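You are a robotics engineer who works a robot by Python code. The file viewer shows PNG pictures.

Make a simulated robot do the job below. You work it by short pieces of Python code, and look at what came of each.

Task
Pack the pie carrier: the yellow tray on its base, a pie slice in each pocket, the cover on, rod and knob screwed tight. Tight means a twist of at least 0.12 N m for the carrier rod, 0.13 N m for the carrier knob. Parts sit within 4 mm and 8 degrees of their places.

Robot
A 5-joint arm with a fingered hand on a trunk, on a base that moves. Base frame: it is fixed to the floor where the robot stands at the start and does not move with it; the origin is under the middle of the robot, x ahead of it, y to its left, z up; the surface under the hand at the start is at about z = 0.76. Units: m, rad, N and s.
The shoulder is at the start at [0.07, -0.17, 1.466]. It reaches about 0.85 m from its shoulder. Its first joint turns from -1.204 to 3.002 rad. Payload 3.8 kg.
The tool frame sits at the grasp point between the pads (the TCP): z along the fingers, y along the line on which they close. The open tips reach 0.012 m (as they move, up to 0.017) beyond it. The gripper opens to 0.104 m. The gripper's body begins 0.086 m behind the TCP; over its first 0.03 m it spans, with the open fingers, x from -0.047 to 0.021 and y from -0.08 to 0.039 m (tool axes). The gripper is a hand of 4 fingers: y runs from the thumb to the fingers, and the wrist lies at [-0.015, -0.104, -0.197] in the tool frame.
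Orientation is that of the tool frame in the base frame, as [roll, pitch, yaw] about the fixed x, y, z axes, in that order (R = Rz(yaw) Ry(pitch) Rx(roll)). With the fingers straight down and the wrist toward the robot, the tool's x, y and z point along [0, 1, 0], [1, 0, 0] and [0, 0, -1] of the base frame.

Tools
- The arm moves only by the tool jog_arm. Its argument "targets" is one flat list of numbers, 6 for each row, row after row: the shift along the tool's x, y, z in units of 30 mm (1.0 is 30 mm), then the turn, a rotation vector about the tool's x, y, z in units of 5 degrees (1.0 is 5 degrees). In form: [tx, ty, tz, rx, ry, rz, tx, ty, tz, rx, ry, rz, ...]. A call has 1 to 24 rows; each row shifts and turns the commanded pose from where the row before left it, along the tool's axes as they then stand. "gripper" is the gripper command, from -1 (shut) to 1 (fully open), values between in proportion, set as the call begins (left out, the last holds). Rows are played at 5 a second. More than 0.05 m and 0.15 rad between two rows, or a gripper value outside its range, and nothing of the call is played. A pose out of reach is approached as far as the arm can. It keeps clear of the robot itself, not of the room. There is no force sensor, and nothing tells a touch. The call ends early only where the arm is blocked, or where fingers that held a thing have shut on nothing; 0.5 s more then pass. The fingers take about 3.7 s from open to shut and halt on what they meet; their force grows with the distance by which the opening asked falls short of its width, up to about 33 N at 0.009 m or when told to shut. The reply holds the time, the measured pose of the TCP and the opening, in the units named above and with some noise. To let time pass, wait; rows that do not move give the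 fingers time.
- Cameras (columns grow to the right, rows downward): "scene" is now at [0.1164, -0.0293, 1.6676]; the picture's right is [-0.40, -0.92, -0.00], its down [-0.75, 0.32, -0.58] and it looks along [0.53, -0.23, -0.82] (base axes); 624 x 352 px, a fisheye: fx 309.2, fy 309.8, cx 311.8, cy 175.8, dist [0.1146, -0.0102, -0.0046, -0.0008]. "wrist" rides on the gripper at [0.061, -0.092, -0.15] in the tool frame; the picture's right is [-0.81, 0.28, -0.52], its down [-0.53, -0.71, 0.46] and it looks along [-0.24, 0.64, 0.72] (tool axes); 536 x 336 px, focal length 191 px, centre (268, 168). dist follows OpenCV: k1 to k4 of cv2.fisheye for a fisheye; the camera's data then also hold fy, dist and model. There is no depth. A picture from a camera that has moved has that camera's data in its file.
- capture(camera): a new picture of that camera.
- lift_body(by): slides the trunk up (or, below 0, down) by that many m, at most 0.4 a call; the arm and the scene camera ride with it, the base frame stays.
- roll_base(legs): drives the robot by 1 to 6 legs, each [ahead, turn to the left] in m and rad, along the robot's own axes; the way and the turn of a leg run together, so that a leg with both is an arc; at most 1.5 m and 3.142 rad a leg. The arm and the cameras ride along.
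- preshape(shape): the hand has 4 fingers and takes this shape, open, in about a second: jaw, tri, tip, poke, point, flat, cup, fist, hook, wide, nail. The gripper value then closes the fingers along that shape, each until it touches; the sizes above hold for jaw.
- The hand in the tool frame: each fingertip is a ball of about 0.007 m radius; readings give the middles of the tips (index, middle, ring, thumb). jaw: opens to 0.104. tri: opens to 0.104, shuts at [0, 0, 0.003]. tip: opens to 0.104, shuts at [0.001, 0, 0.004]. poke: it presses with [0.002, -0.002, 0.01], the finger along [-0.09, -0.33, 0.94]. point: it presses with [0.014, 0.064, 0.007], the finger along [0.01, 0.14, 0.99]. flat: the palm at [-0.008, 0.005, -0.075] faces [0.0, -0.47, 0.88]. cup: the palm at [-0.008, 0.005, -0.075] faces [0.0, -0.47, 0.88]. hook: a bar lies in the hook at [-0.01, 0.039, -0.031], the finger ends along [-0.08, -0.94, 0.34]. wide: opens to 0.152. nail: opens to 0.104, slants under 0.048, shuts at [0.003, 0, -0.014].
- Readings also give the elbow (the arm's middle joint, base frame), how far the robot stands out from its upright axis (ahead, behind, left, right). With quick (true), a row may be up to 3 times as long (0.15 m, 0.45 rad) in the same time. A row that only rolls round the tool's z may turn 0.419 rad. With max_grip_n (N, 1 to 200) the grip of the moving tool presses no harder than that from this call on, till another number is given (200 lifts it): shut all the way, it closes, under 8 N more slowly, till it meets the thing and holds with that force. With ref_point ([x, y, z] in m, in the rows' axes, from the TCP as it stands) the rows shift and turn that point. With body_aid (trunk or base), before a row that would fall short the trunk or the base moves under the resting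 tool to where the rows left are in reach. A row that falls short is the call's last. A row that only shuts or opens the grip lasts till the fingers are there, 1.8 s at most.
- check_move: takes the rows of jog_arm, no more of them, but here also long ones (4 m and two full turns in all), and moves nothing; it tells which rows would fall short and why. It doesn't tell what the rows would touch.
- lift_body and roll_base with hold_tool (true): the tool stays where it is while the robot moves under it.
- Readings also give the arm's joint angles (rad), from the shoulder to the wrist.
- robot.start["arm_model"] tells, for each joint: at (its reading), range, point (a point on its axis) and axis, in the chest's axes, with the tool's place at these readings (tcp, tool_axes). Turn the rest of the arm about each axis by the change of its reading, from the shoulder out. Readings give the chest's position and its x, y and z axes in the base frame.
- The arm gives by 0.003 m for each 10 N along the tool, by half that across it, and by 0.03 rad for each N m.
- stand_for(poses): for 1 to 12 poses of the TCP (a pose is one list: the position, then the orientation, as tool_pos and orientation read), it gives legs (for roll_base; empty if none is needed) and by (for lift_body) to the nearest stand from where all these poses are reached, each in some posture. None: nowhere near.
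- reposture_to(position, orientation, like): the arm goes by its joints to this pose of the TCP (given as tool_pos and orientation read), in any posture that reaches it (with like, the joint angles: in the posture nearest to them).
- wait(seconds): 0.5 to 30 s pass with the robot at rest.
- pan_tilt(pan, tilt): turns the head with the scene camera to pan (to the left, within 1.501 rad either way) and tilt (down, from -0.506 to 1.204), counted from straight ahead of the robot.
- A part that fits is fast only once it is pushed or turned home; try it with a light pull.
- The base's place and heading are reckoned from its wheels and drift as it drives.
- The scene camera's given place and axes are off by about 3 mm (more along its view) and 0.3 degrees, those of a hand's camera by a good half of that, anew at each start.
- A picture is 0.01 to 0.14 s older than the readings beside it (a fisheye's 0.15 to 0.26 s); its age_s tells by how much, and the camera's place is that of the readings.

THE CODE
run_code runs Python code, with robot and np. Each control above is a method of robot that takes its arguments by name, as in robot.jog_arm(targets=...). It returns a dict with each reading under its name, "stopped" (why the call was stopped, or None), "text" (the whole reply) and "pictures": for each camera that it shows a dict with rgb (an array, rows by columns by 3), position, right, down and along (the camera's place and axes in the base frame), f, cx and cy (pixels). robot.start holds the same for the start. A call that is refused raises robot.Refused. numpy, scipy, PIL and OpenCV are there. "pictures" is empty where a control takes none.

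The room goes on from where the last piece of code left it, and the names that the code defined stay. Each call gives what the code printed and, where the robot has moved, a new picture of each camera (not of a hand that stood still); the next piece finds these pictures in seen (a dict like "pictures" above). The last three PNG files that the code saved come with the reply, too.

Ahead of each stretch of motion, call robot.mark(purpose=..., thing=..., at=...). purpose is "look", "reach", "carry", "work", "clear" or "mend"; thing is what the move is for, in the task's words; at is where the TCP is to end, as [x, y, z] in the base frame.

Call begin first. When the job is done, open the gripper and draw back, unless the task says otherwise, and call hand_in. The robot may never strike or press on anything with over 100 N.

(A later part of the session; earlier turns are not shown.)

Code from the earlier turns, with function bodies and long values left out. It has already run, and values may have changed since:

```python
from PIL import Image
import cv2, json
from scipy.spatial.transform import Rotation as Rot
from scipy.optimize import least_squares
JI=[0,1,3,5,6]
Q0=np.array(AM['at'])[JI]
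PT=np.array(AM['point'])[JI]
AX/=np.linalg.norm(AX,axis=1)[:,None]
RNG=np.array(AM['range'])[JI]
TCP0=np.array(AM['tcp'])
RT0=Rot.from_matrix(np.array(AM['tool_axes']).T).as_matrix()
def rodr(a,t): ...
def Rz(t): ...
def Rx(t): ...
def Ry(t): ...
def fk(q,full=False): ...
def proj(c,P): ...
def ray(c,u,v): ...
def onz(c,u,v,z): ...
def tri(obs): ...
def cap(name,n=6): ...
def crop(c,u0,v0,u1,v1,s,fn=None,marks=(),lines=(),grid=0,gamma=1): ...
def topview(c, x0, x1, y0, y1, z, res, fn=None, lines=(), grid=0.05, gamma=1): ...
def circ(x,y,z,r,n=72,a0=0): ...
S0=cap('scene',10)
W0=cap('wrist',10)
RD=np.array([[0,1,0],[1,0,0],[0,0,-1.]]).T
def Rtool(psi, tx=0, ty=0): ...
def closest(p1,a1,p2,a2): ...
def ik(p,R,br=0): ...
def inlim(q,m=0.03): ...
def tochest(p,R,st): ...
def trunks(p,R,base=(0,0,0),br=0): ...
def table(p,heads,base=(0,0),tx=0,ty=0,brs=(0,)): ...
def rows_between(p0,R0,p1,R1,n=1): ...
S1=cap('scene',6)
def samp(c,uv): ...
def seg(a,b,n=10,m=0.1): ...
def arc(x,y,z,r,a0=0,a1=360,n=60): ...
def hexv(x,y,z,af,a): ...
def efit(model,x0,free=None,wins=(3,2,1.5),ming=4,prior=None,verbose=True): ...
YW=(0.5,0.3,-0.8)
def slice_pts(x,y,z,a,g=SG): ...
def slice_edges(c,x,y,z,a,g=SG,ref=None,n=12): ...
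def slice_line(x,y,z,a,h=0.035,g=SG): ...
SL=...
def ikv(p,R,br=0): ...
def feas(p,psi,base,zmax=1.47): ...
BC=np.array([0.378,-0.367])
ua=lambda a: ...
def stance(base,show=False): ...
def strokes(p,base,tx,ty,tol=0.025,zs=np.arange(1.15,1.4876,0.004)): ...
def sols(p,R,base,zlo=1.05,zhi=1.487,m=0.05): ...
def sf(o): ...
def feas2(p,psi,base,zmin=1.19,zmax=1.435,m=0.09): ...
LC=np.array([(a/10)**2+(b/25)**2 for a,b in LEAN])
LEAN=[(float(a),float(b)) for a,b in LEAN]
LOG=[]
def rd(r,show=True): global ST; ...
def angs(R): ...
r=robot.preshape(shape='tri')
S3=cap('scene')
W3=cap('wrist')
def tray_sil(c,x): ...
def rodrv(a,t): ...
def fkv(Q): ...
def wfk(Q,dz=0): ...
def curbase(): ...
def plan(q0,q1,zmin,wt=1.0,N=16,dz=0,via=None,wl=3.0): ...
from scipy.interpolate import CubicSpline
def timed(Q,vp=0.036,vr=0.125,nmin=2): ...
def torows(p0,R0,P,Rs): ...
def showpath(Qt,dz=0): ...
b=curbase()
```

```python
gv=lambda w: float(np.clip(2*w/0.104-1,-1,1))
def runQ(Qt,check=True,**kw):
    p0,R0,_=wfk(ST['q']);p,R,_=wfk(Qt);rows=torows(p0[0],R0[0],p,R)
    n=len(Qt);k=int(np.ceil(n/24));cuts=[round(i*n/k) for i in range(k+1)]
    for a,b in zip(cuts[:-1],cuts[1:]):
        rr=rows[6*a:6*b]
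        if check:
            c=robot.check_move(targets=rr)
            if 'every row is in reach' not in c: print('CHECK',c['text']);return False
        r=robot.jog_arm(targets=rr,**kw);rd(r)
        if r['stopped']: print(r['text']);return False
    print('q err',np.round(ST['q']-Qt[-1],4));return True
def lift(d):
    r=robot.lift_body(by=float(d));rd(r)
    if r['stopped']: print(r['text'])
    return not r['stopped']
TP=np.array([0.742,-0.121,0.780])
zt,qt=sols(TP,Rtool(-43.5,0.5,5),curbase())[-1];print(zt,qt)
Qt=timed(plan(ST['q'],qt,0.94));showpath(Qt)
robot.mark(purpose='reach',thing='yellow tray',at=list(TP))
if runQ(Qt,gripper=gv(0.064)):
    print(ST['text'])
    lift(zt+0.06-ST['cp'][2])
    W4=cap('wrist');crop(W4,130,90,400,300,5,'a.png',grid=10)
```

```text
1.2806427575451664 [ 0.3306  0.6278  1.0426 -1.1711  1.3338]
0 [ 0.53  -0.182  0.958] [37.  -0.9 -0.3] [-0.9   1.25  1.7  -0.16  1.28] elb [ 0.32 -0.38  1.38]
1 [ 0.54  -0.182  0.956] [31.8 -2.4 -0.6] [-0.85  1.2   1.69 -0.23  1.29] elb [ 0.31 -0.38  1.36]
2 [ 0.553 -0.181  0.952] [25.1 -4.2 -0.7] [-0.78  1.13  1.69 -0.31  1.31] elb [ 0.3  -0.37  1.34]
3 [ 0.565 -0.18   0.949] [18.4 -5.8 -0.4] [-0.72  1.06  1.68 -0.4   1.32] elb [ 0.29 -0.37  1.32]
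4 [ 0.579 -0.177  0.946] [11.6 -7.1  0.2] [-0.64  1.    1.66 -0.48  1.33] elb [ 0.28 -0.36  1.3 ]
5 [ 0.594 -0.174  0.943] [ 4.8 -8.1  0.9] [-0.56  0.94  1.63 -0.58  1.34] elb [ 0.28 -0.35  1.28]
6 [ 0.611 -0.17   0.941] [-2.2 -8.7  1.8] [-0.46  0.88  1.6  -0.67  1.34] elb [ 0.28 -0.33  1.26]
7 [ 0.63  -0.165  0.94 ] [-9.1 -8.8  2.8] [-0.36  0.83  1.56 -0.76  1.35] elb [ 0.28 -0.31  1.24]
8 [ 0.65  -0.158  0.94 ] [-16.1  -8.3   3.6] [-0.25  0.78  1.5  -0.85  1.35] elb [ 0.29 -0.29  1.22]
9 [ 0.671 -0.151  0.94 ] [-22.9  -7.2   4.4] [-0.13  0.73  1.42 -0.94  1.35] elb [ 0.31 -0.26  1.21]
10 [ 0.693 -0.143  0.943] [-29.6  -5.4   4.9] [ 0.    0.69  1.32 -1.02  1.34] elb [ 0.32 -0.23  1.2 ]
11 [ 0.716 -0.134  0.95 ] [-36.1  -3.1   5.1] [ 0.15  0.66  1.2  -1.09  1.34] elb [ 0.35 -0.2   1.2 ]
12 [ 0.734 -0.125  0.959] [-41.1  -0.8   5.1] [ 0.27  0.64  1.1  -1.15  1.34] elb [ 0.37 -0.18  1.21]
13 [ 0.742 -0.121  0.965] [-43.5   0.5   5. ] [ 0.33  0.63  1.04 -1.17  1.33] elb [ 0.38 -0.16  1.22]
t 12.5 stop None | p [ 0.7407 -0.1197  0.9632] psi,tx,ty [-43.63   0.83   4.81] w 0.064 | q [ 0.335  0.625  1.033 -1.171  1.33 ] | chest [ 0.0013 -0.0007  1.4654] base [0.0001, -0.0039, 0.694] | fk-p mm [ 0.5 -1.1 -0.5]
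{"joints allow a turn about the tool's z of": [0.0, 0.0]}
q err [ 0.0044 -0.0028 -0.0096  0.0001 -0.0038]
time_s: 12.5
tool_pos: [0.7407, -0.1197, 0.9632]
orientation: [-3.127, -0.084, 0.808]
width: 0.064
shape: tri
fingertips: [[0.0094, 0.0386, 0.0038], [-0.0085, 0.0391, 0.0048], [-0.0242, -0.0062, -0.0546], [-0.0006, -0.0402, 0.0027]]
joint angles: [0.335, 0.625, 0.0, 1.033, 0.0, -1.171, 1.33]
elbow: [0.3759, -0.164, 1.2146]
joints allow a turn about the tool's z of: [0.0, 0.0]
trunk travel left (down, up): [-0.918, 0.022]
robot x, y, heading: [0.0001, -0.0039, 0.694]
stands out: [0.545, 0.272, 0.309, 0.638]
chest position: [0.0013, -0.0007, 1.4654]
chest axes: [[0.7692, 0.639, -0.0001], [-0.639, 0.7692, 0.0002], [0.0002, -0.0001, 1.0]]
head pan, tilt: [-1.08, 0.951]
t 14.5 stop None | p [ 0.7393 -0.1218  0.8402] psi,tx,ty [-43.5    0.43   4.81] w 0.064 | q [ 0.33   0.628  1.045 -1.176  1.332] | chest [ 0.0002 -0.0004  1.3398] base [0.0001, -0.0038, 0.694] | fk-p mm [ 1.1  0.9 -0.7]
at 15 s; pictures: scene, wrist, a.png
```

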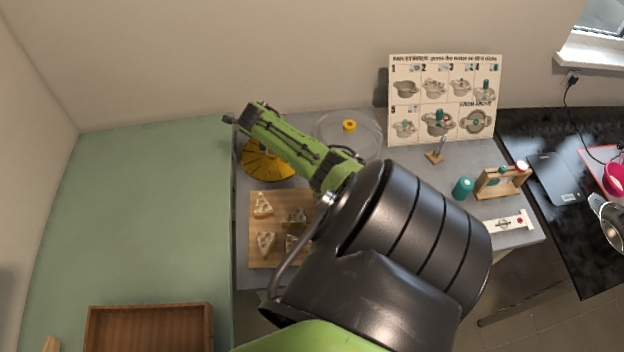

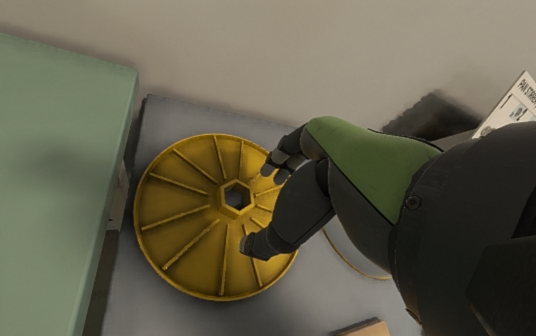

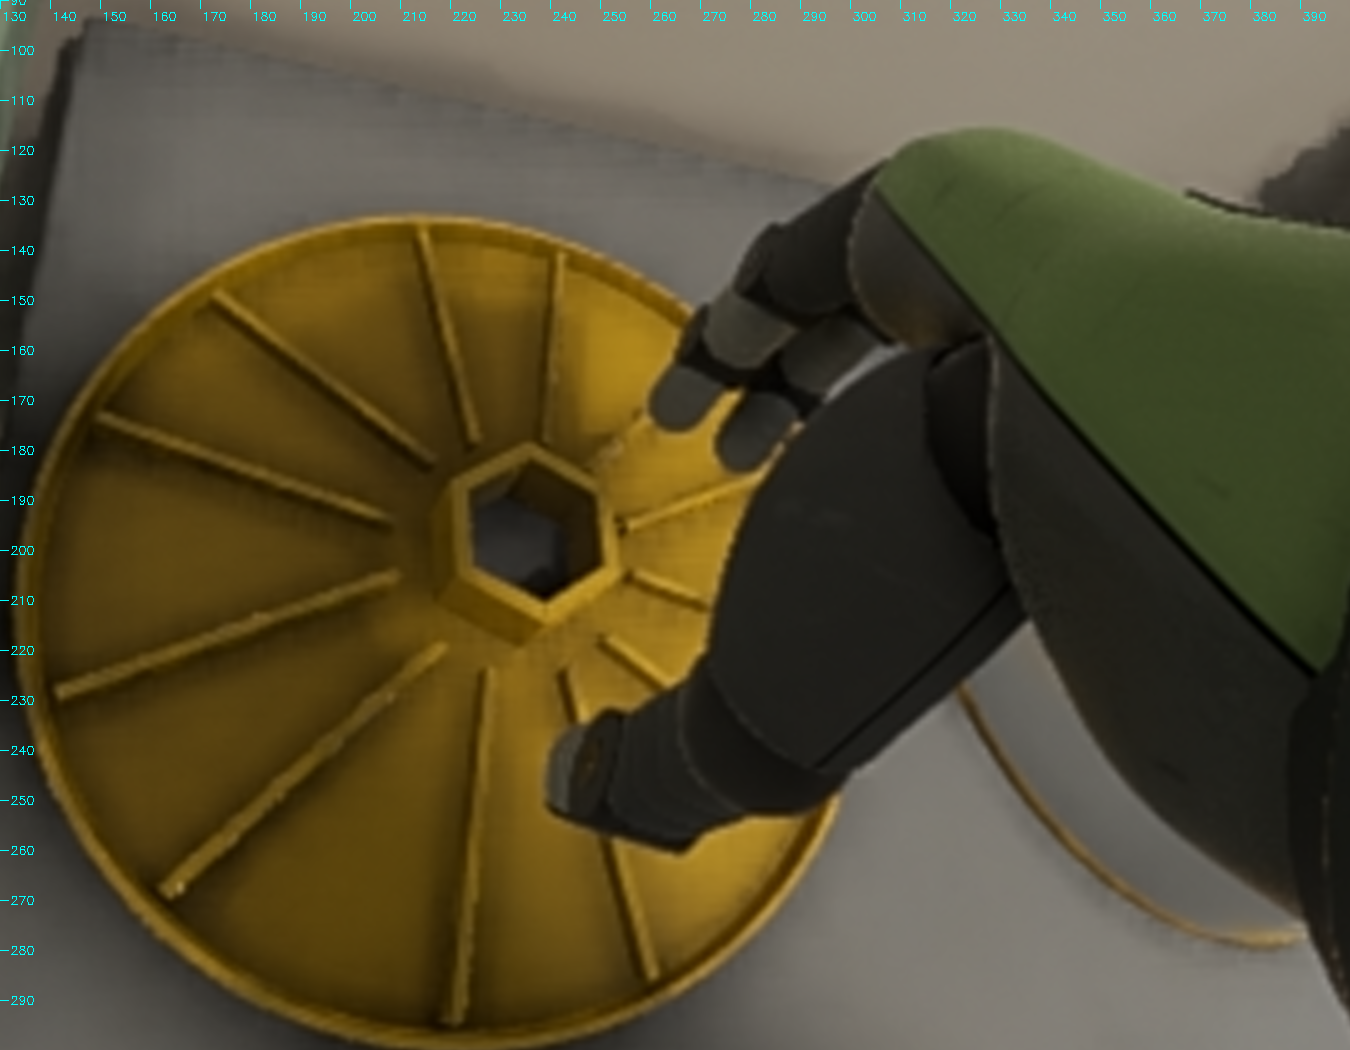

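```python
def handmask(c,thr=0):
    m=np.zeros(c['rgb'].shape[:2],np.uint8)
    cv2.fillPoly(m,[np.array([(256,170),(280,130),(320,112),(536,115),(536,336),(400,336),(385,270),(335,218),(298,256),(268,265),(235,256),(236,236),(266,217),(272,188),(258,180)],np.int32)],1)
    return m>0
W4['mask']=handmask(W4)
def toolcam(c,st=None):
    st=st or ST;o={k:v for k,v in c.items()}
    o['position']=st['R'].T@(c['position']-st['p'])
    for k in('right','down','along'):o[k]=st['R'].T@c[k]
    return o
T4=toolcam(W4);print({k:T4[k] for k in('position','right','down','along')})
def ball(c,P,r):
    d=P-c['position'];d/=np.linalg.norm(d);a=np.cross(d,[0,0,1.]);a/=np.linalg.norm(a);b=np.cross(d,a);t=np.linspace(0,2*np.pi,40)[:,None]
    return P+r*(a*np.cos(t)+b*np.sin(t))
crop(T4,225,145,305,265,9,'b.png',lines=[ball(T4,np.array(f),0.007) for f in ST['fingertips']],gamma=0.6,grid=10)
def hexe(c,x,y,z,af,a,ks=range(6),w=None):
    V=hexv(x,y,z,af,a);return [(c,seg(V[k],V[k+1],8,0.2))+((w,) if w else()) for k in ks]
for z in(0.766,0.769,0.772):
    efit(lambda x:[(W4,arc(*x,n=150),YW)],[0.742,-0.121,z,0.106],[0,1,3],wins=(5,3,2,1.5))
for z in(0.779,0.782,0.785):
    efit(lambda x:hexe(W4,*x),[*onz(W4,237.3,196,z)[:2],z,0.031,-14],[0,1,3,4],wins=(1.2,1,1))
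m=np.ones((336,536),bool);m[135:222,230:270]=False;W3['mask']=m
x=efit(lambda x:[(W4,arc(*x,n=150),YW),(W3,arc(*x,40,130,n=100),YW)],[0.742,-0.121,0.769,0.106],wins=(4,3,2,1.5))
crop(W4,195,160,275,235,14,'a.png',grid=5,gamma=0.7)
topview(W4,0.625,0.86,-0.24,0,0.769,0.00022,'c.png',grid=0.02,gamma=0.7)
```

```text
{'position': array([ 0.0625, -0.0922, -0.1495]), 'right': array([-0.8102,  0.2753, -0.5177]), 'down': array([-0.5328, -0.714 ,  0.4541]), 'along': array([-0.2447,  0.6437,  0.7251])}
fit [ 0.7444 -0.1215  0.766   0.1071] n 8 med|r| 0.55
fit [ 0.7332 -0.1289  0.769   0.1148] n 9 med|r| 0.35
fit [ 0.7637 -0.1147  0.772   0.096 ] n 44 med|r| 0.68
fit [  0.7741  -0.1255   0.779    0.0346 -14.0367] n 48 med|r| 0.08
fit [  0.7732  -0.1241   0.782    0.0341 -14.1311] n 48 med|r| 0.10
fit [  0.7723  -0.1227   0.785    0.0336 -14.0795] n 48 med|r| 0.09
fit [ 0.7393 -0.124   0.7705  0.1089] n 70 med|r| 0.10
at 15 s; pictures: b.png, a.png, c.png
```

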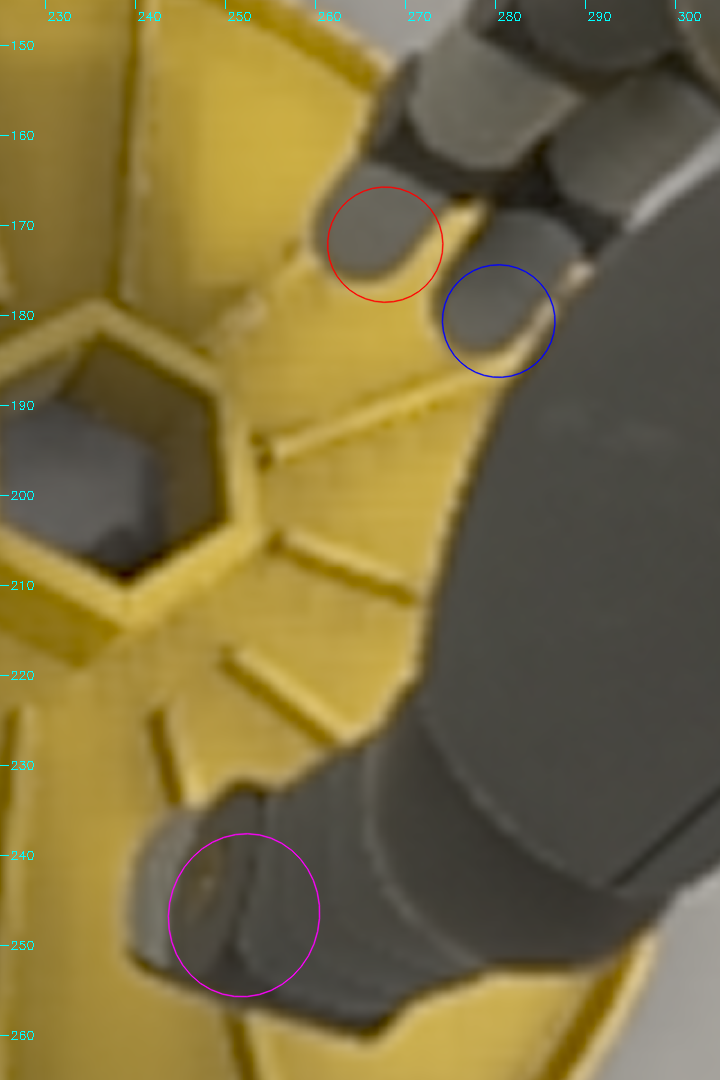

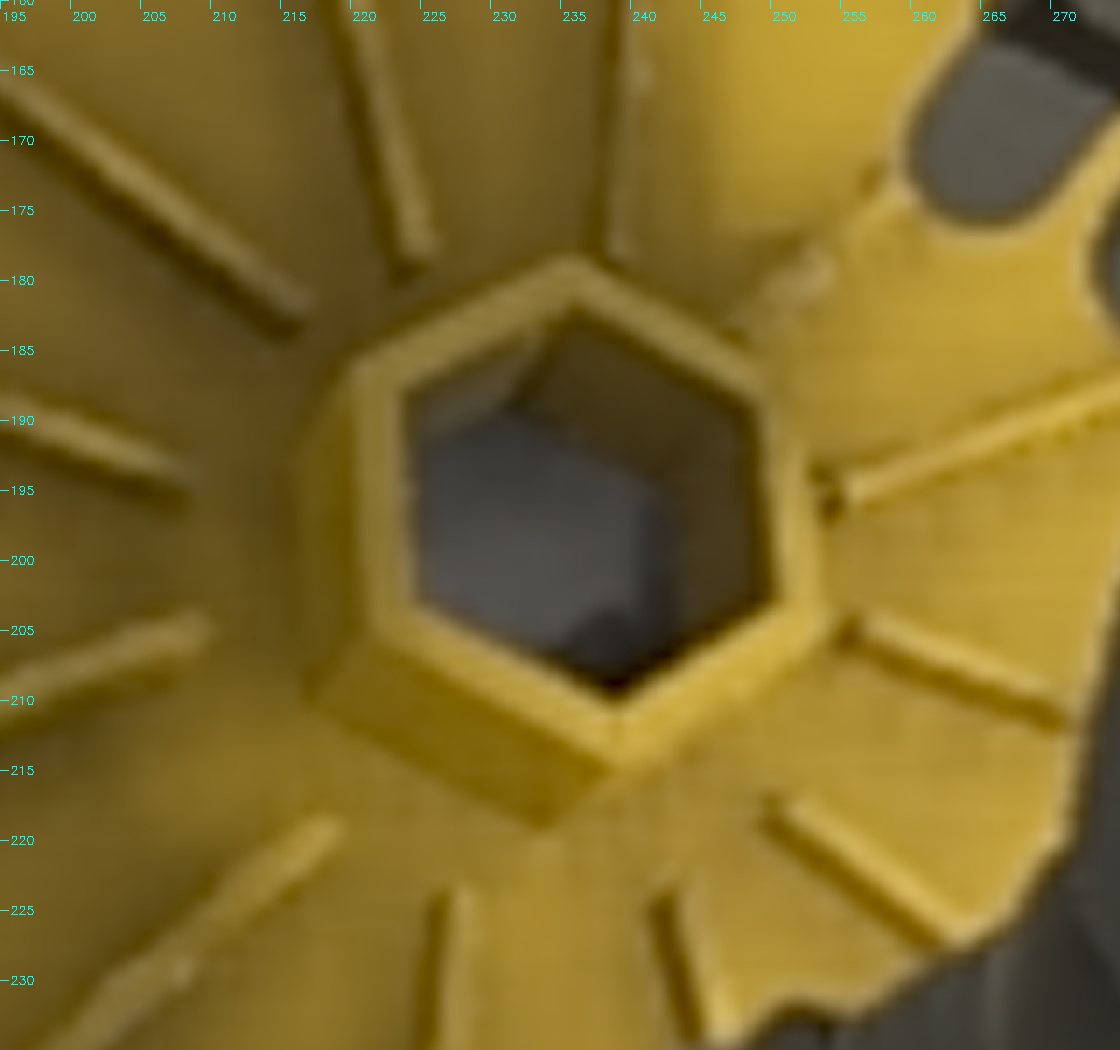

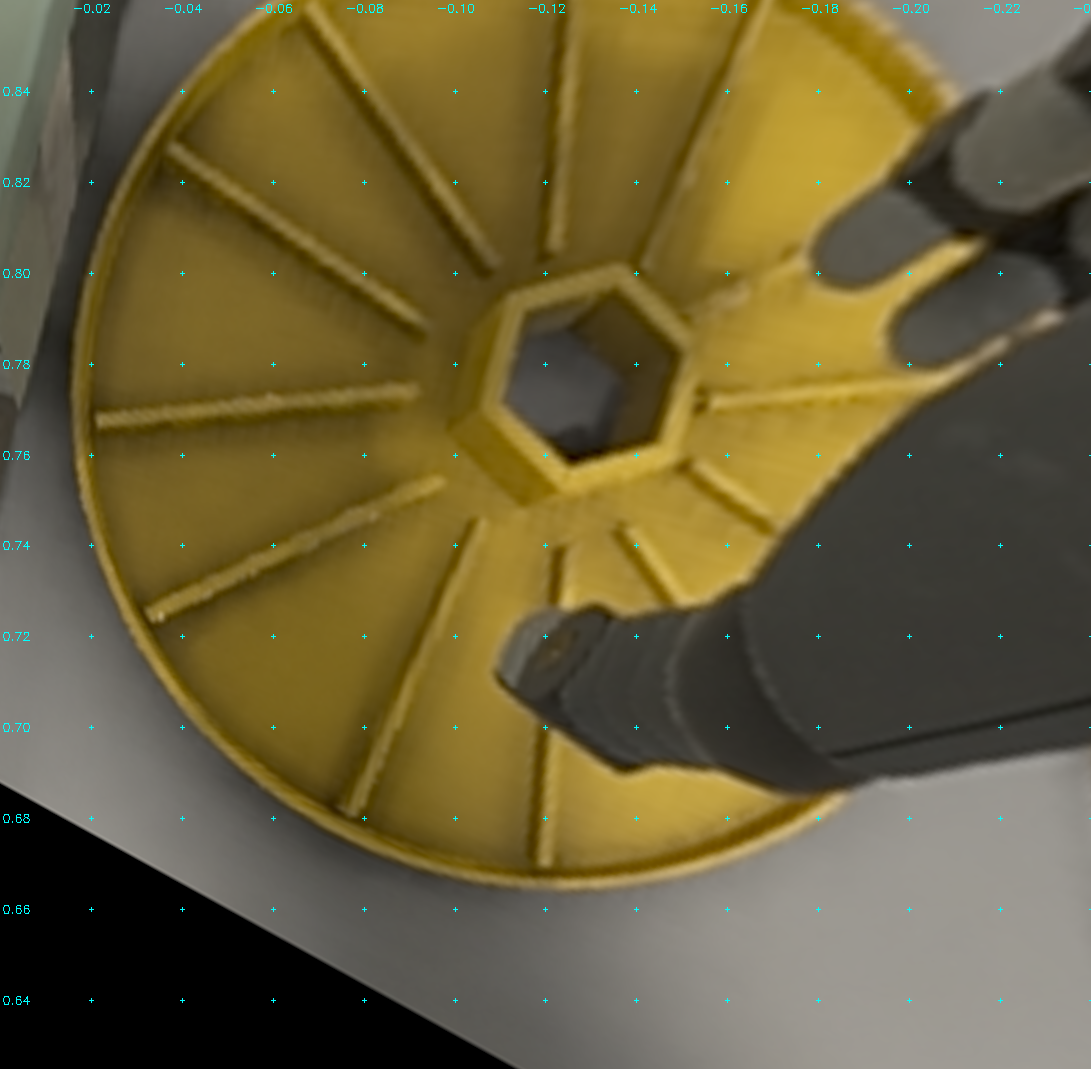

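```python
S4=cap('scene')
print('table corner',onz(W4,147.7,94.7,0.76),'board FR',onz(W4,377.5,317.5,0.769),'green corner',onz(W4,137,69,0.8216))
print('cover rim',[np.round(np.hypot(*(onz(W4,u,v,0.761)[:2]-[0.691,-0.361])),4) for u,v in[(325,233),(350,267),(385,278)]])
print(W4['position'],W4['age_s'],seen['wrist']['position'],W4['f'],W4['cx'],W4['cy'])
L=[circ(0.742,-0.121,0.769,0.106),circ(0.773,-0.124,0.769,0.106),circ(0.691,-0.361,0.761,0.115),circ(0.691,-0.361,0.866,0.02),np.array([[0.408,0.06,.769],[0.6355,-0.012,.769],[0.55,-0.27,.769]])]
crop(S4,220,90,460,280,6,'a.png',lines=L,grid=10)
crop(W4,0,0,536,336,3,'b.png',lines=L,grid=20)
crop(W3,200,100,420,336,5,'c.png',lines=L,grid=20)
```

```text
table corner [ 0.962  -0.0548  0.76  ] board FR [ 0.5638 -0.2625  0.769 ] green corner [ 0.9349 -0.0418  0.8216]
cover rim [np.float64(0.1085), np.float64(0.1123), np.float64(0.1103)]
[ 0.7075 -0.023   0.9951] 0.053 [ 0.7075 -0.023   0.9951] 190.6 268.0 168.0
at 15 s; pictures: a.png, b.png, c.png
```

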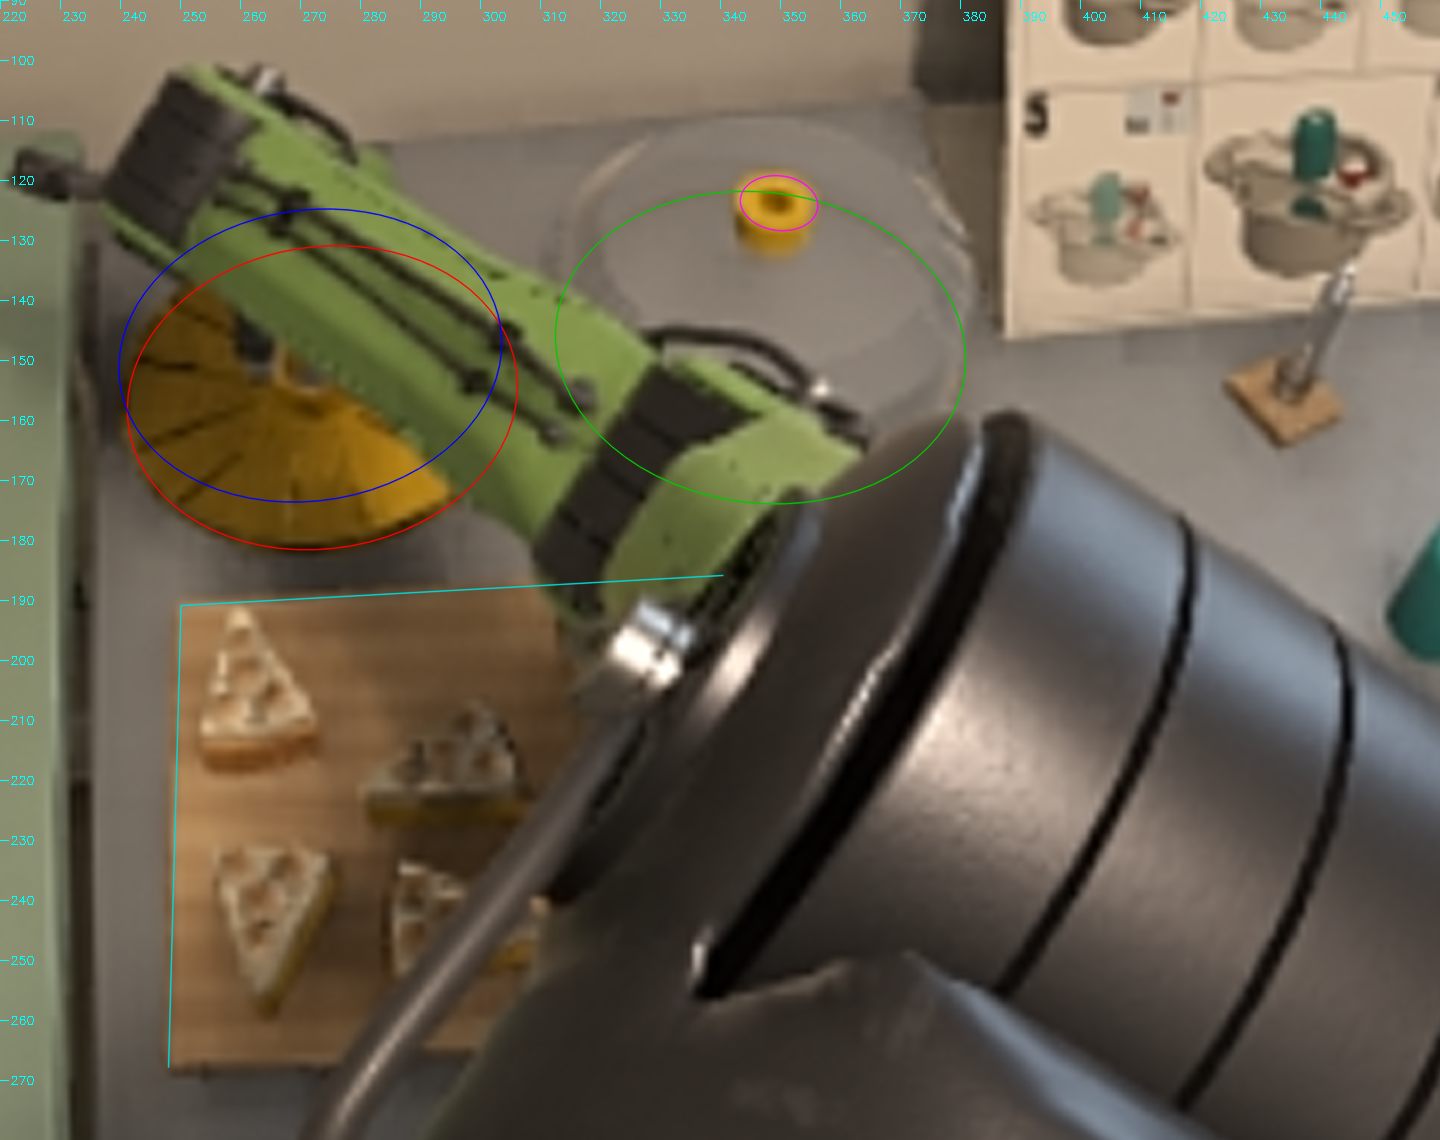

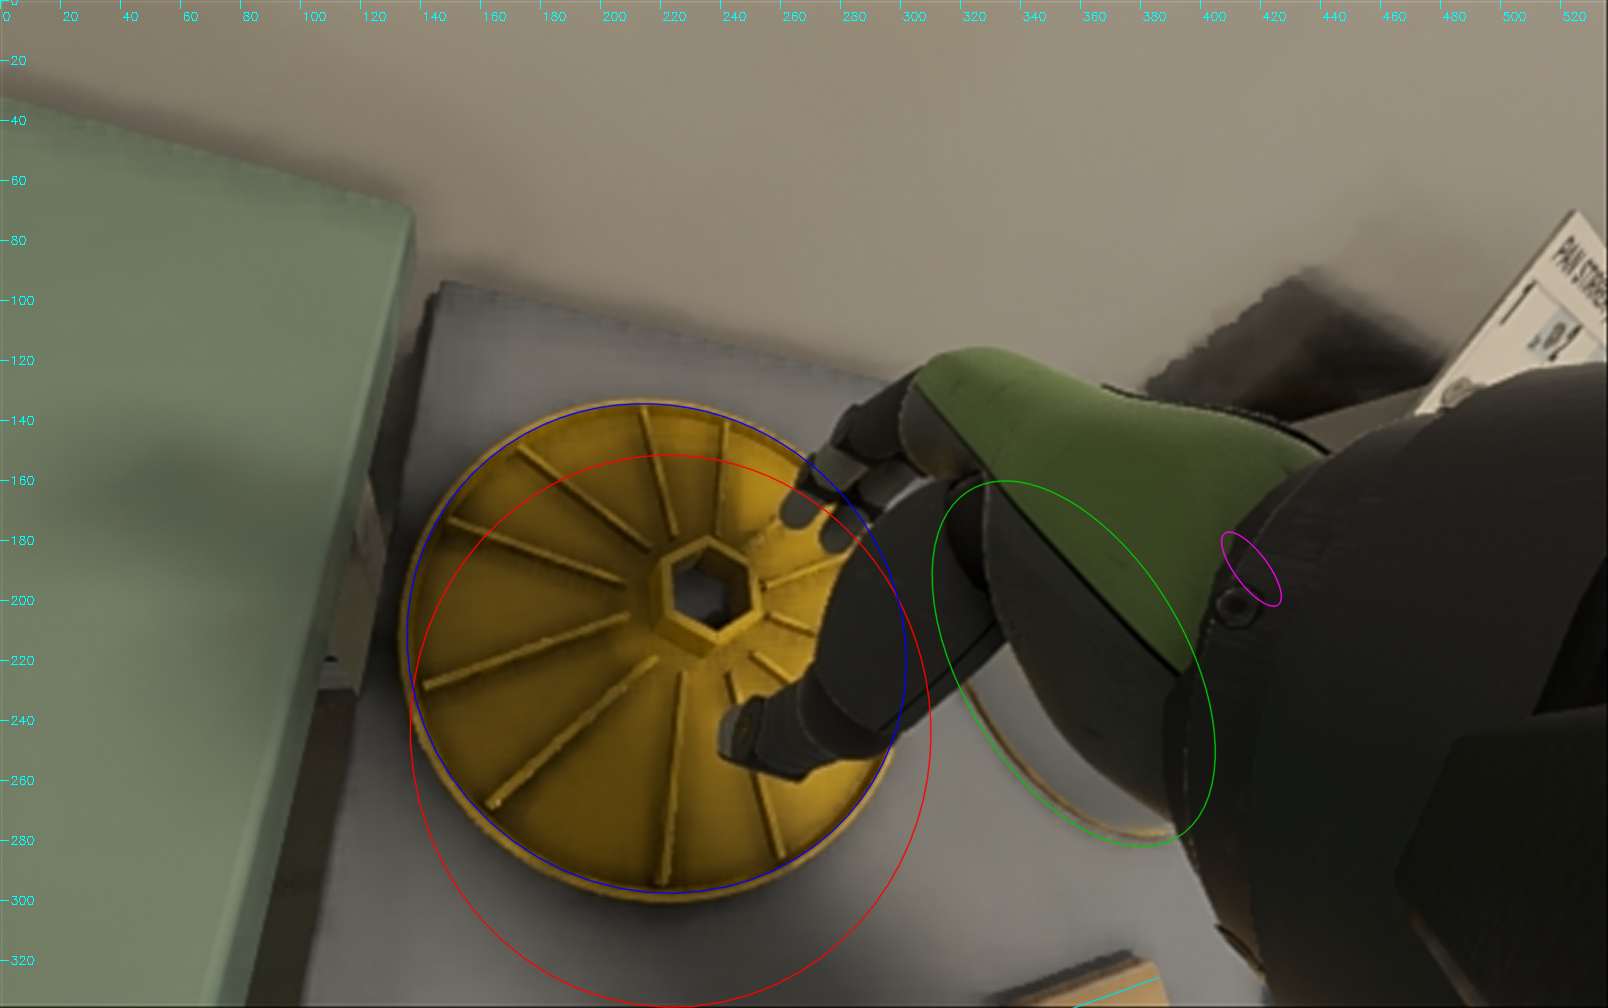

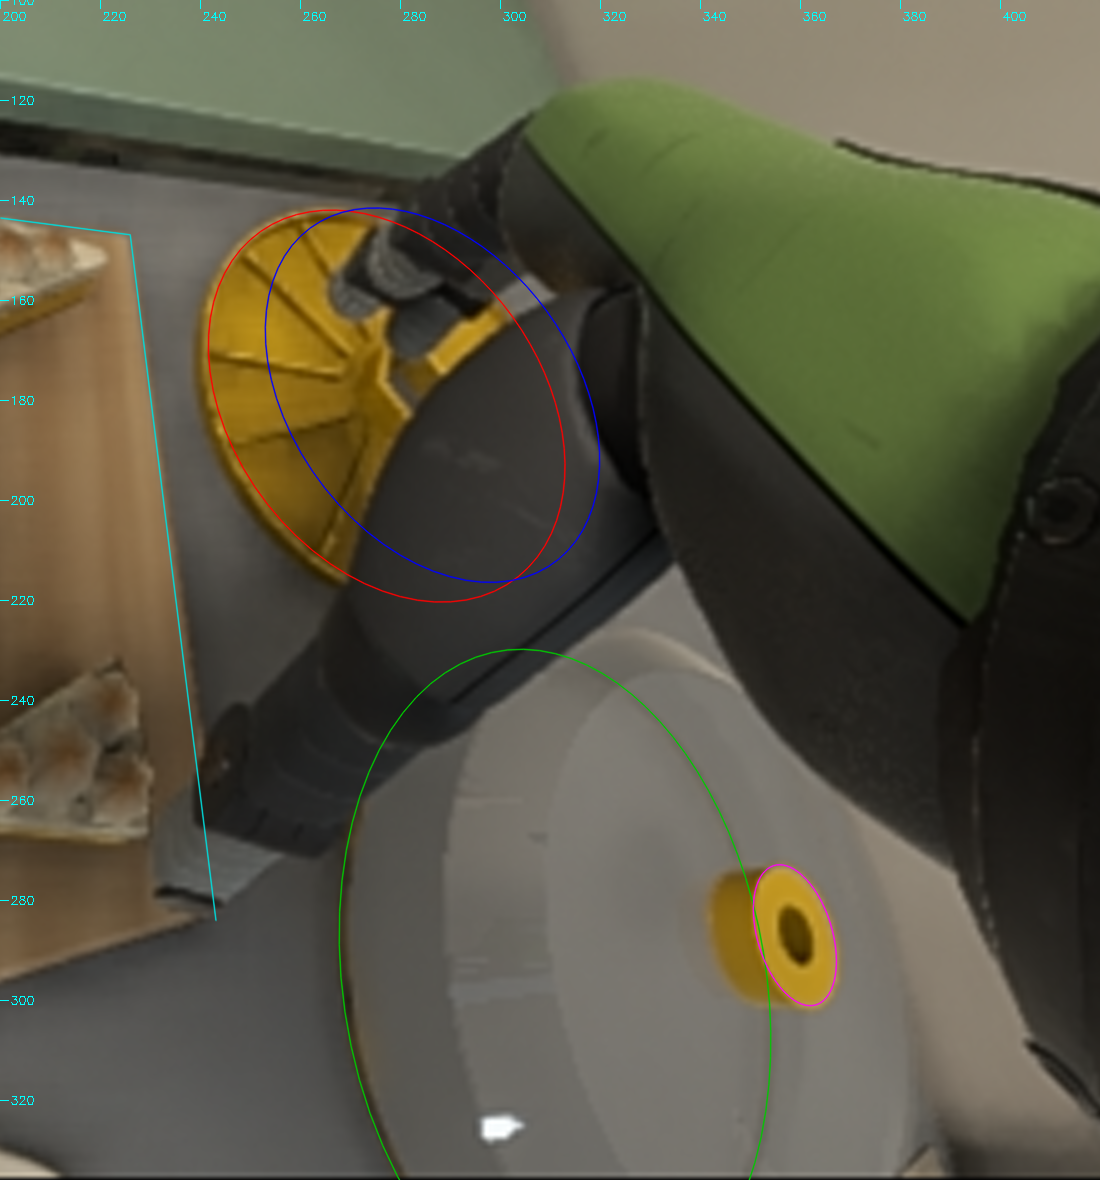

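```python
print('cam in S4',proj(S4,W4['position']),'tcp',proj(S4,ST['p']),'thumb',proj(S4,ST['p']+ST['R']@ST['fingertips'][3]))
print('cam in S3',proj(S3,W3['position']),'cam in S0',proj(S0,W0['position']))
print({k:W4[k] for k in('position','right','down','along')})
print('left edge',[onz(W4,u,v,0.76) for u,v in[(147.7,94.7),(125,210),(100,335)]])
print('far edge',[onz(W4,u,v,0.76) for u,v in[(220,110),(295,127)]])
print('board',[onz(W4,u,v,0.769) for u,v in[(338,335),(377.5,317.5),(389,335)]])
W4b=cap('wrist',2);print(np.abs(W4b['rgb']-W4['rgb']).mean())
a=topview(W4,0.5,1.0,-0.45,0.1,0.76,0.0007,gamma=0.7);b=topview(S3,0.5,1.0,-0.45,0.1,0.76,0.0007)
Image.fromarray(np.hstack([a,b])).save('a.png')
```

```text
cam in S4 [232.9792 119.499 ] tcp [271.7744 140.325 ] thumb [266.135  150.2638]
cam in S3 [342.4038 191.1393] cam in S0 [469.404  244.1724]
{'position': array([ 0.7075, -0.023 ,  0.9951]), 'right': array([-0.3834, -0.809 ,  0.4458]), 'down': array([-0.8599,  0.1365, -0.4918]), 'along': array([ 0.3369, -0.5719, -0.7479])}
left edge [array([ 0.962 , -0.0548,  0.76  ]), array([ 0.7934, -0.0101,  0.76  ]), array([0.6957, 0.016 , 0.76  ])]
far edge [array([ 0.9375, -0.1586,  0.76  ]), array([ 0.8974, -0.3137,  0.76  ])]
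board [array([ 0.5834, -0.1899,  0.769 ]), array([ 0.5638, -0.2625,  0.769 ]), array([ 0.5409, -0.2668,  0.769 ])]
2.4920015
at 15 s; pictures: a.png
```

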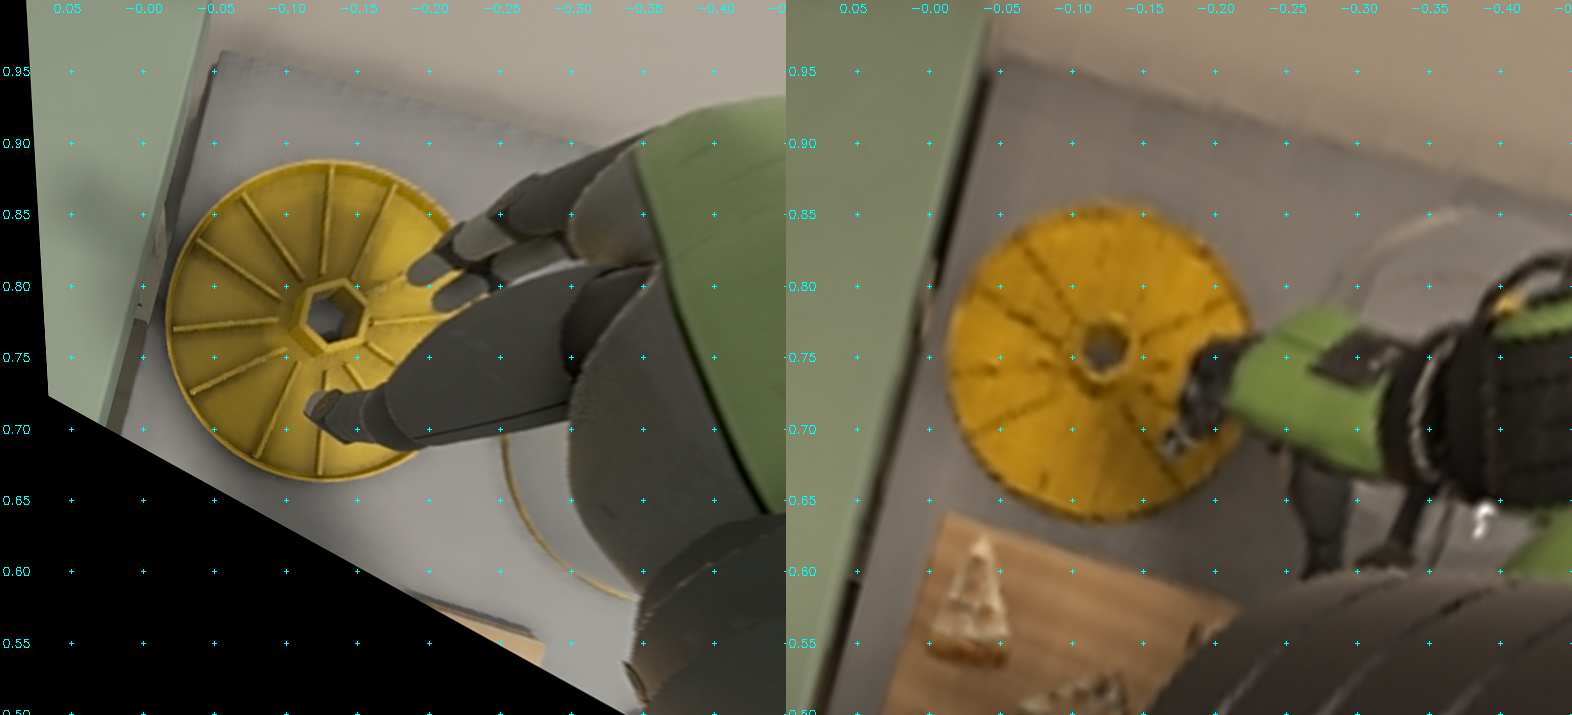

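```python
rd(robot.wait(seconds=0.6))
S4=cap('scene');W4=cap('wrist')
a=crop(S4,220,90,340,210,6,lines=L,grid=10);b=crop(W4,100,96,340,336,3,lines=L,grid=20)
Image.fromarray(np.hstack([a,b])).save('a.png')
```

```text
t 15.1 stop None | p [ 0.7404 -0.1195  0.8376] psi,tx,ty [-43.49   0.49   4.81] w 0.064 | q [ 0.33   0.627  1.045 -1.176  1.332] | chest [ 0.0004 -0.0005  1.3398] base [0.0001, -0.0038, 0.694] | fk-p mm [-0.2 -0.9  1.4]
at 15 s; pictures: scene, wrist, a.png
```

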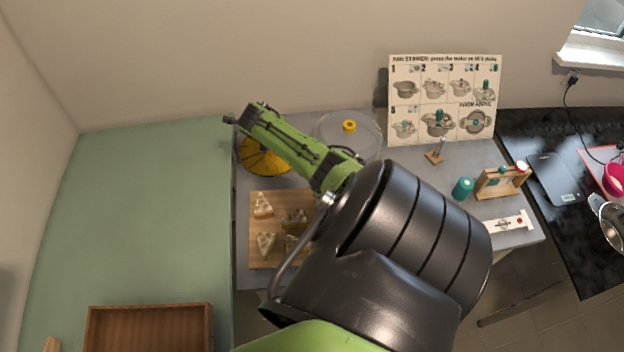

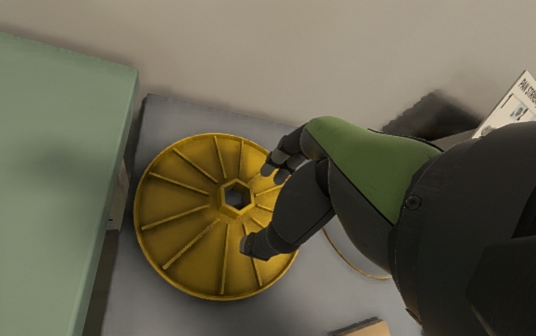

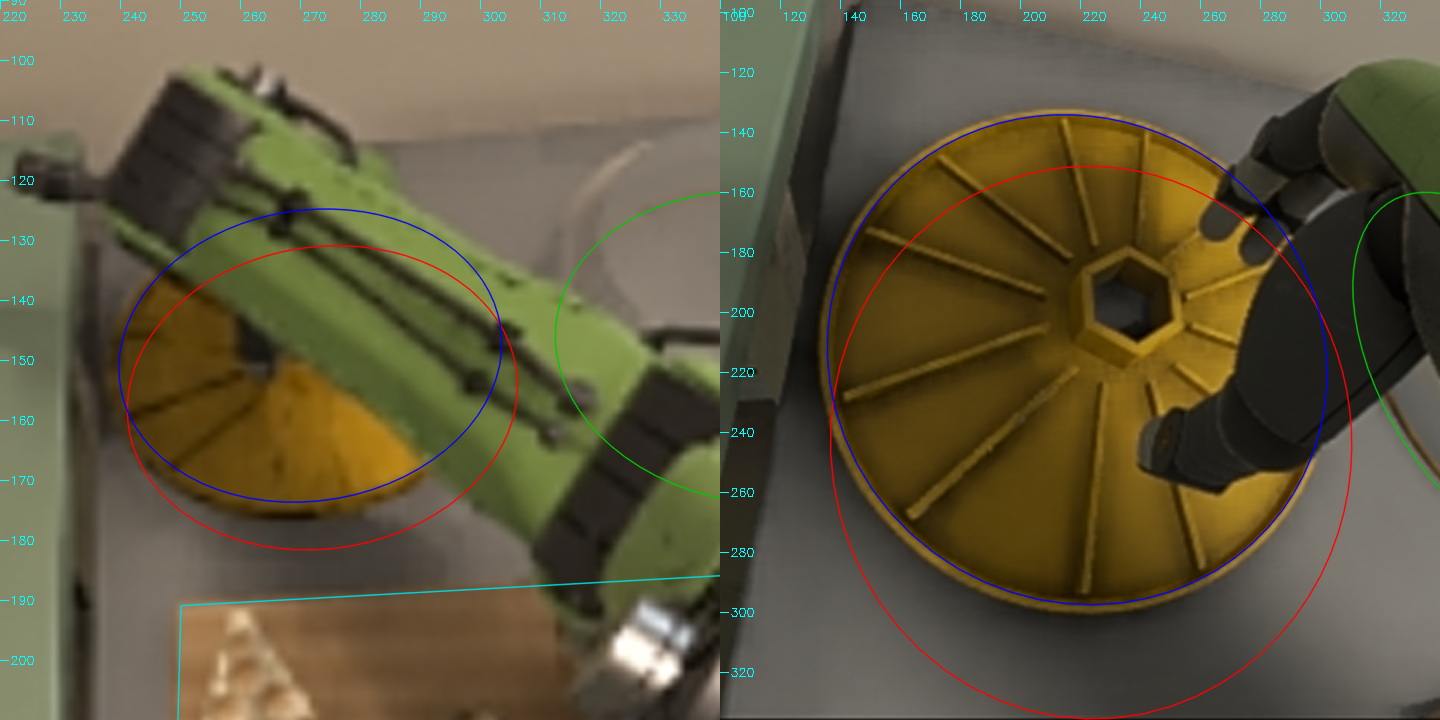

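```python
def camR(c): return Rot.from_matrix(np.stack([c['right'],c['down'],c['along']],1)).as_matrix()
for c in(W0,W3,W4): c['cx'],c['cy']=267.5,167.5
R0_=Rot.from_euler('xyz',robot.start['orientation']).as_matrix()
PAIRS=[(np.array(robot.start['tool_pos']),R0_,W0),(LOG[2]['p'],LOG[2]['R'],W3),(LOG[-2]['p'],LOG[-2]['R'],W4b),(ST['p'],ST['R'],W4)]
def mount(show=False):
    global MP,MR
    ps=np.array([R.T@(c['position']-p) for p,R,c in PAIRS]);MP=ps.mean(0)
    MR=Rot.from_matrix(np.array([R.T@camR(c) for p,R,c in PAIRS])).mean().as_matrix()
    if show:print(ps,MP,ps.std(0),MR)
mount(True)
MP=np.array([0.0611,-0.0923,-0.1502])
def toolof(c):
    R=camR(c)@MR.T;return c['position']-R@MP,R
def wcap(n=6):
    c=cap('wrist',n);c['cx'],c['cy']=267.5,167.5;PAIRS.append((ST['p'],ST['R'],{k:c[k] for k in('position','right','down','along')}))
    c['tp'],c['tR']=toolof(c);c['tips']=np.array(ST['fingertips']);c['q']=ST['q'].copy()
    print('tool (cam)',c['tp'],np.round(angs(c['tR']),2));return c
W4['tp'],W4['tR']=toolof(W4);print(W4['tp'],angs(W4['tR']));W4['mask']=handmask(W4)
# x,y,a,zrim,R,zhub,AFi,AFo,zfloor,zbot
def tray_m(c,x):
    o=[(c,arc(x[0],x[1],x[3],x[4],n=150),YW)]+hexe(c,x[0],x[1],x[5],x[6],x[2])
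    return o
def m(x):
    return tray_m(W4,x)+hexe(W4,x[0],x[1],x[5],x[7],x[2],[0,1,2,5])+hexe(W4,x[0],x[1],x[8],x[7],x[2],[2])+hexe(W4,x[0],x[1],x[9],x[6],x[2],[4,5],YW)
xt=efit(m,[0.7732,-0.1241,-14.1,0.770,0.1075,0.782,0.034,0.0415,0.763,0.76],[0,1,2,4,5,6,7,8,9],wins=(1.5,1,1))
TG=dict(r0=0.030,w=0.0072,ha=18,r1=0.101)
def ribs(x,y,z,a,g=TG):
    o=[]
    for k in range(6):
        Ra=Rz(np.radians(a+30+60*k))
        for s in(1,-1):
            o.append(np.array([x,y,z])+np.array([[g['r0'],s*g['w'],0],[g['r1'],s*(g['w']+(g['r1']-g['r0'])*np.tan(np.radians(g['ha']))),0]])@Ra.T)
    return o
x=xt
crop(W4,125,125,305,305,7,'a.png',gamma=0.7,lines=[circ(x[0],x[1],x[3],x[4]),hexv(x[0],x[1],x[5],x[6],x[2]),hexv(x[0],x[1],x[5],x[7],x[2]),hexv(x[0],x[1],x[8],x[7],x[2]),hexv(x[0],x[1],x[9],x[6],x[2])]+ribs(x[0],x[1],0.768,x[2]))
```

```text
[[ 0.0611 -0.0924 -0.1504]
 [ 0.0618 -0.0917 -0.1491]
 [ 0.0625 -0.0922 -0.1495]
 [ 0.0603 -0.0916 -0.1517]] [ 0.0614 -0.092  -0.1502] [0.0008 0.0003 0.001 ] [[-0.8106 -0.5322 -0.2445]
 [ 0.2751 -0.7145  0.6433]
 [-0.517   0.4541  0.7255]]
[ 0.7403 -0.1208  0.8391] [-43.4585   0.4457   4.7745]
fit [  0.7722  -0.1241 -14.6055   0.77     0.108    0.7831   0.0338   0.0423   0.7623   0.7603] n 211 med|r| 0.10
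at 15 s; pictures: a.png
```

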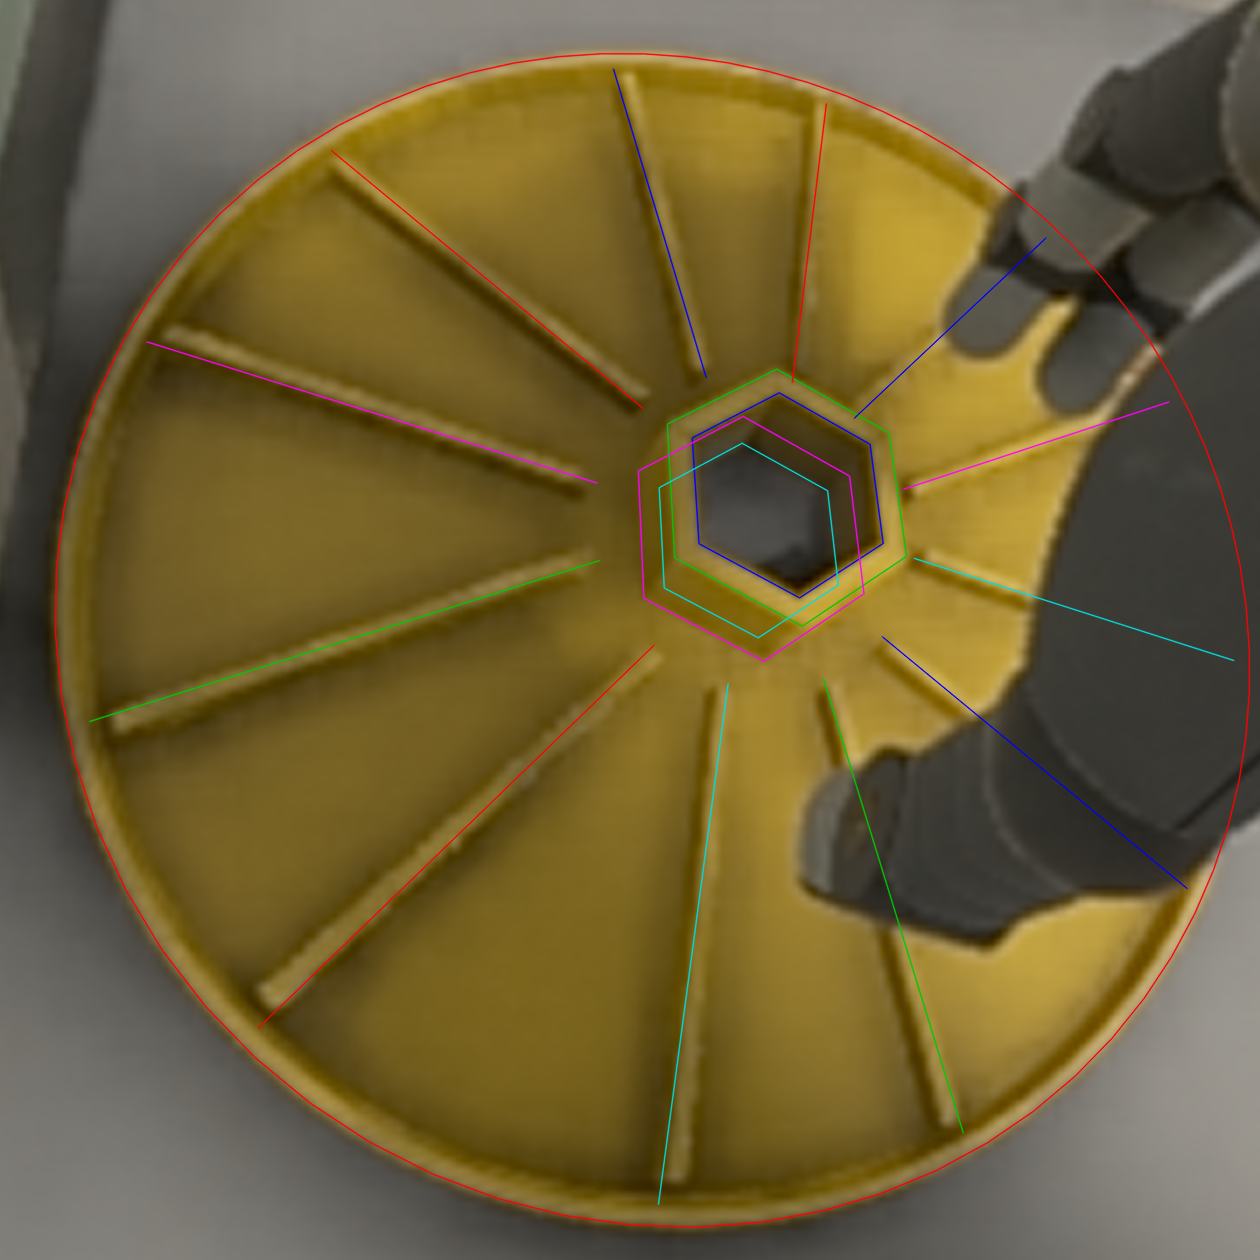

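```python
def ridge_fit(cs,model,x0,free,wins=(2.5,1.5,1.2),verbose=True):
    x=np.array(x0,float)
    for w in wins:
        tg=[]
        for c in cs:
            for P,T in model(x):
                uv=proj(c,P);t=proj(c,P+T*1e-4)-uv;t/=np.linalg.norm(t,axis=1)[:,None];n=np.stack([-t[:,1],t[:,0]],1)
                s=np.arange(-w,w+.01,0.1);I=samp(c,uv[:,None]+n[:,None]*s[None,:,None]).sum(2);k=I.argmax(1);H,W=c['rgb'].shape[:2]
                ok=(k>0)&(k<len(s)-1)&(uv[:,0]>2)&(uv[:,0]<W-3)&(uv[:,1]>2)&(uv[:,1]<H-3)
                if 'mask' in c: ok&=~c['mask'][np.clip(np.round(uv[:,1]).astype(int),0,H-1),np.clip(np.round(uv[:,0]).astype(int),0,W-1)]
                tg.append((c,uv+n*s[k][:,None],n,ok))
        def res(z):
            y=x.copy();y[free]=z;M=model(y)*len(cs)
            return np.concatenate([((proj(c,P)-u)*n).sum(1)[ok] for (P,T),(c,u,n,ok) in zip(M,tg)])
        o=least_squares(res,x[free],loss='soft_l1',f_scale=0.25,x_scale='jac');x[free]=o.x
    if verbose: print('ridge',np.round(x,4),len(o.fun),'med %.2f'%np.median(np.abs(o.fun)))
    return x
xr=ridge_fit([W4],lambda x:[seg(*r,12) for r in ribs(x[0],x[1],x[2],x[3],dict(r0=0.032,w=x[4],ha=x[5],r1=0.098))],[xt[0],xt[1],0.768,xt[2],0.009,19],[2,3,4,5])
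def goto_hover(p,R,pick=-1,zmin=0,c=None,**kw):
    """take the arm posture for pose (p,R); the trunk stays. Returns the trunk height for the pose."""
    off=np.zeros(3) if c is None else c['tp']-wfk(ST['q'])[0][0]
    so=sols(np.asarray(p)-off,R,curbase(),m=0.03);z,q=min(so,key=lambda s:np.abs(s[1]-ST['q']).sum())
    print('trunk',round(z,4),'q',q);return z,q
TP=np.array([0.7722,-0.1241,0.782])
zt,qt=goto_hover(TP,Rtool(-44.6,0.5,5),c=W4)
print(wfk(qt)[0],sf(sols((0.381,-0.364,0.80),Rtool(17.5,0.5,5),curbase())))
```

```text
ridge [  0.7722  -0.1241   0.7701 -14.618    0.0068  20.3137] 95 med 0.11
trunk 1.2529 q [ 0.4547  0.6462  0.9391 -1.1779  1.2733]
[[ 0.772  -0.1238  0.8688]] 1.460 [-0.75  0.69  0.88  0.43  1.04]
at 15 s; pictures: none, as the robot has not moved
```

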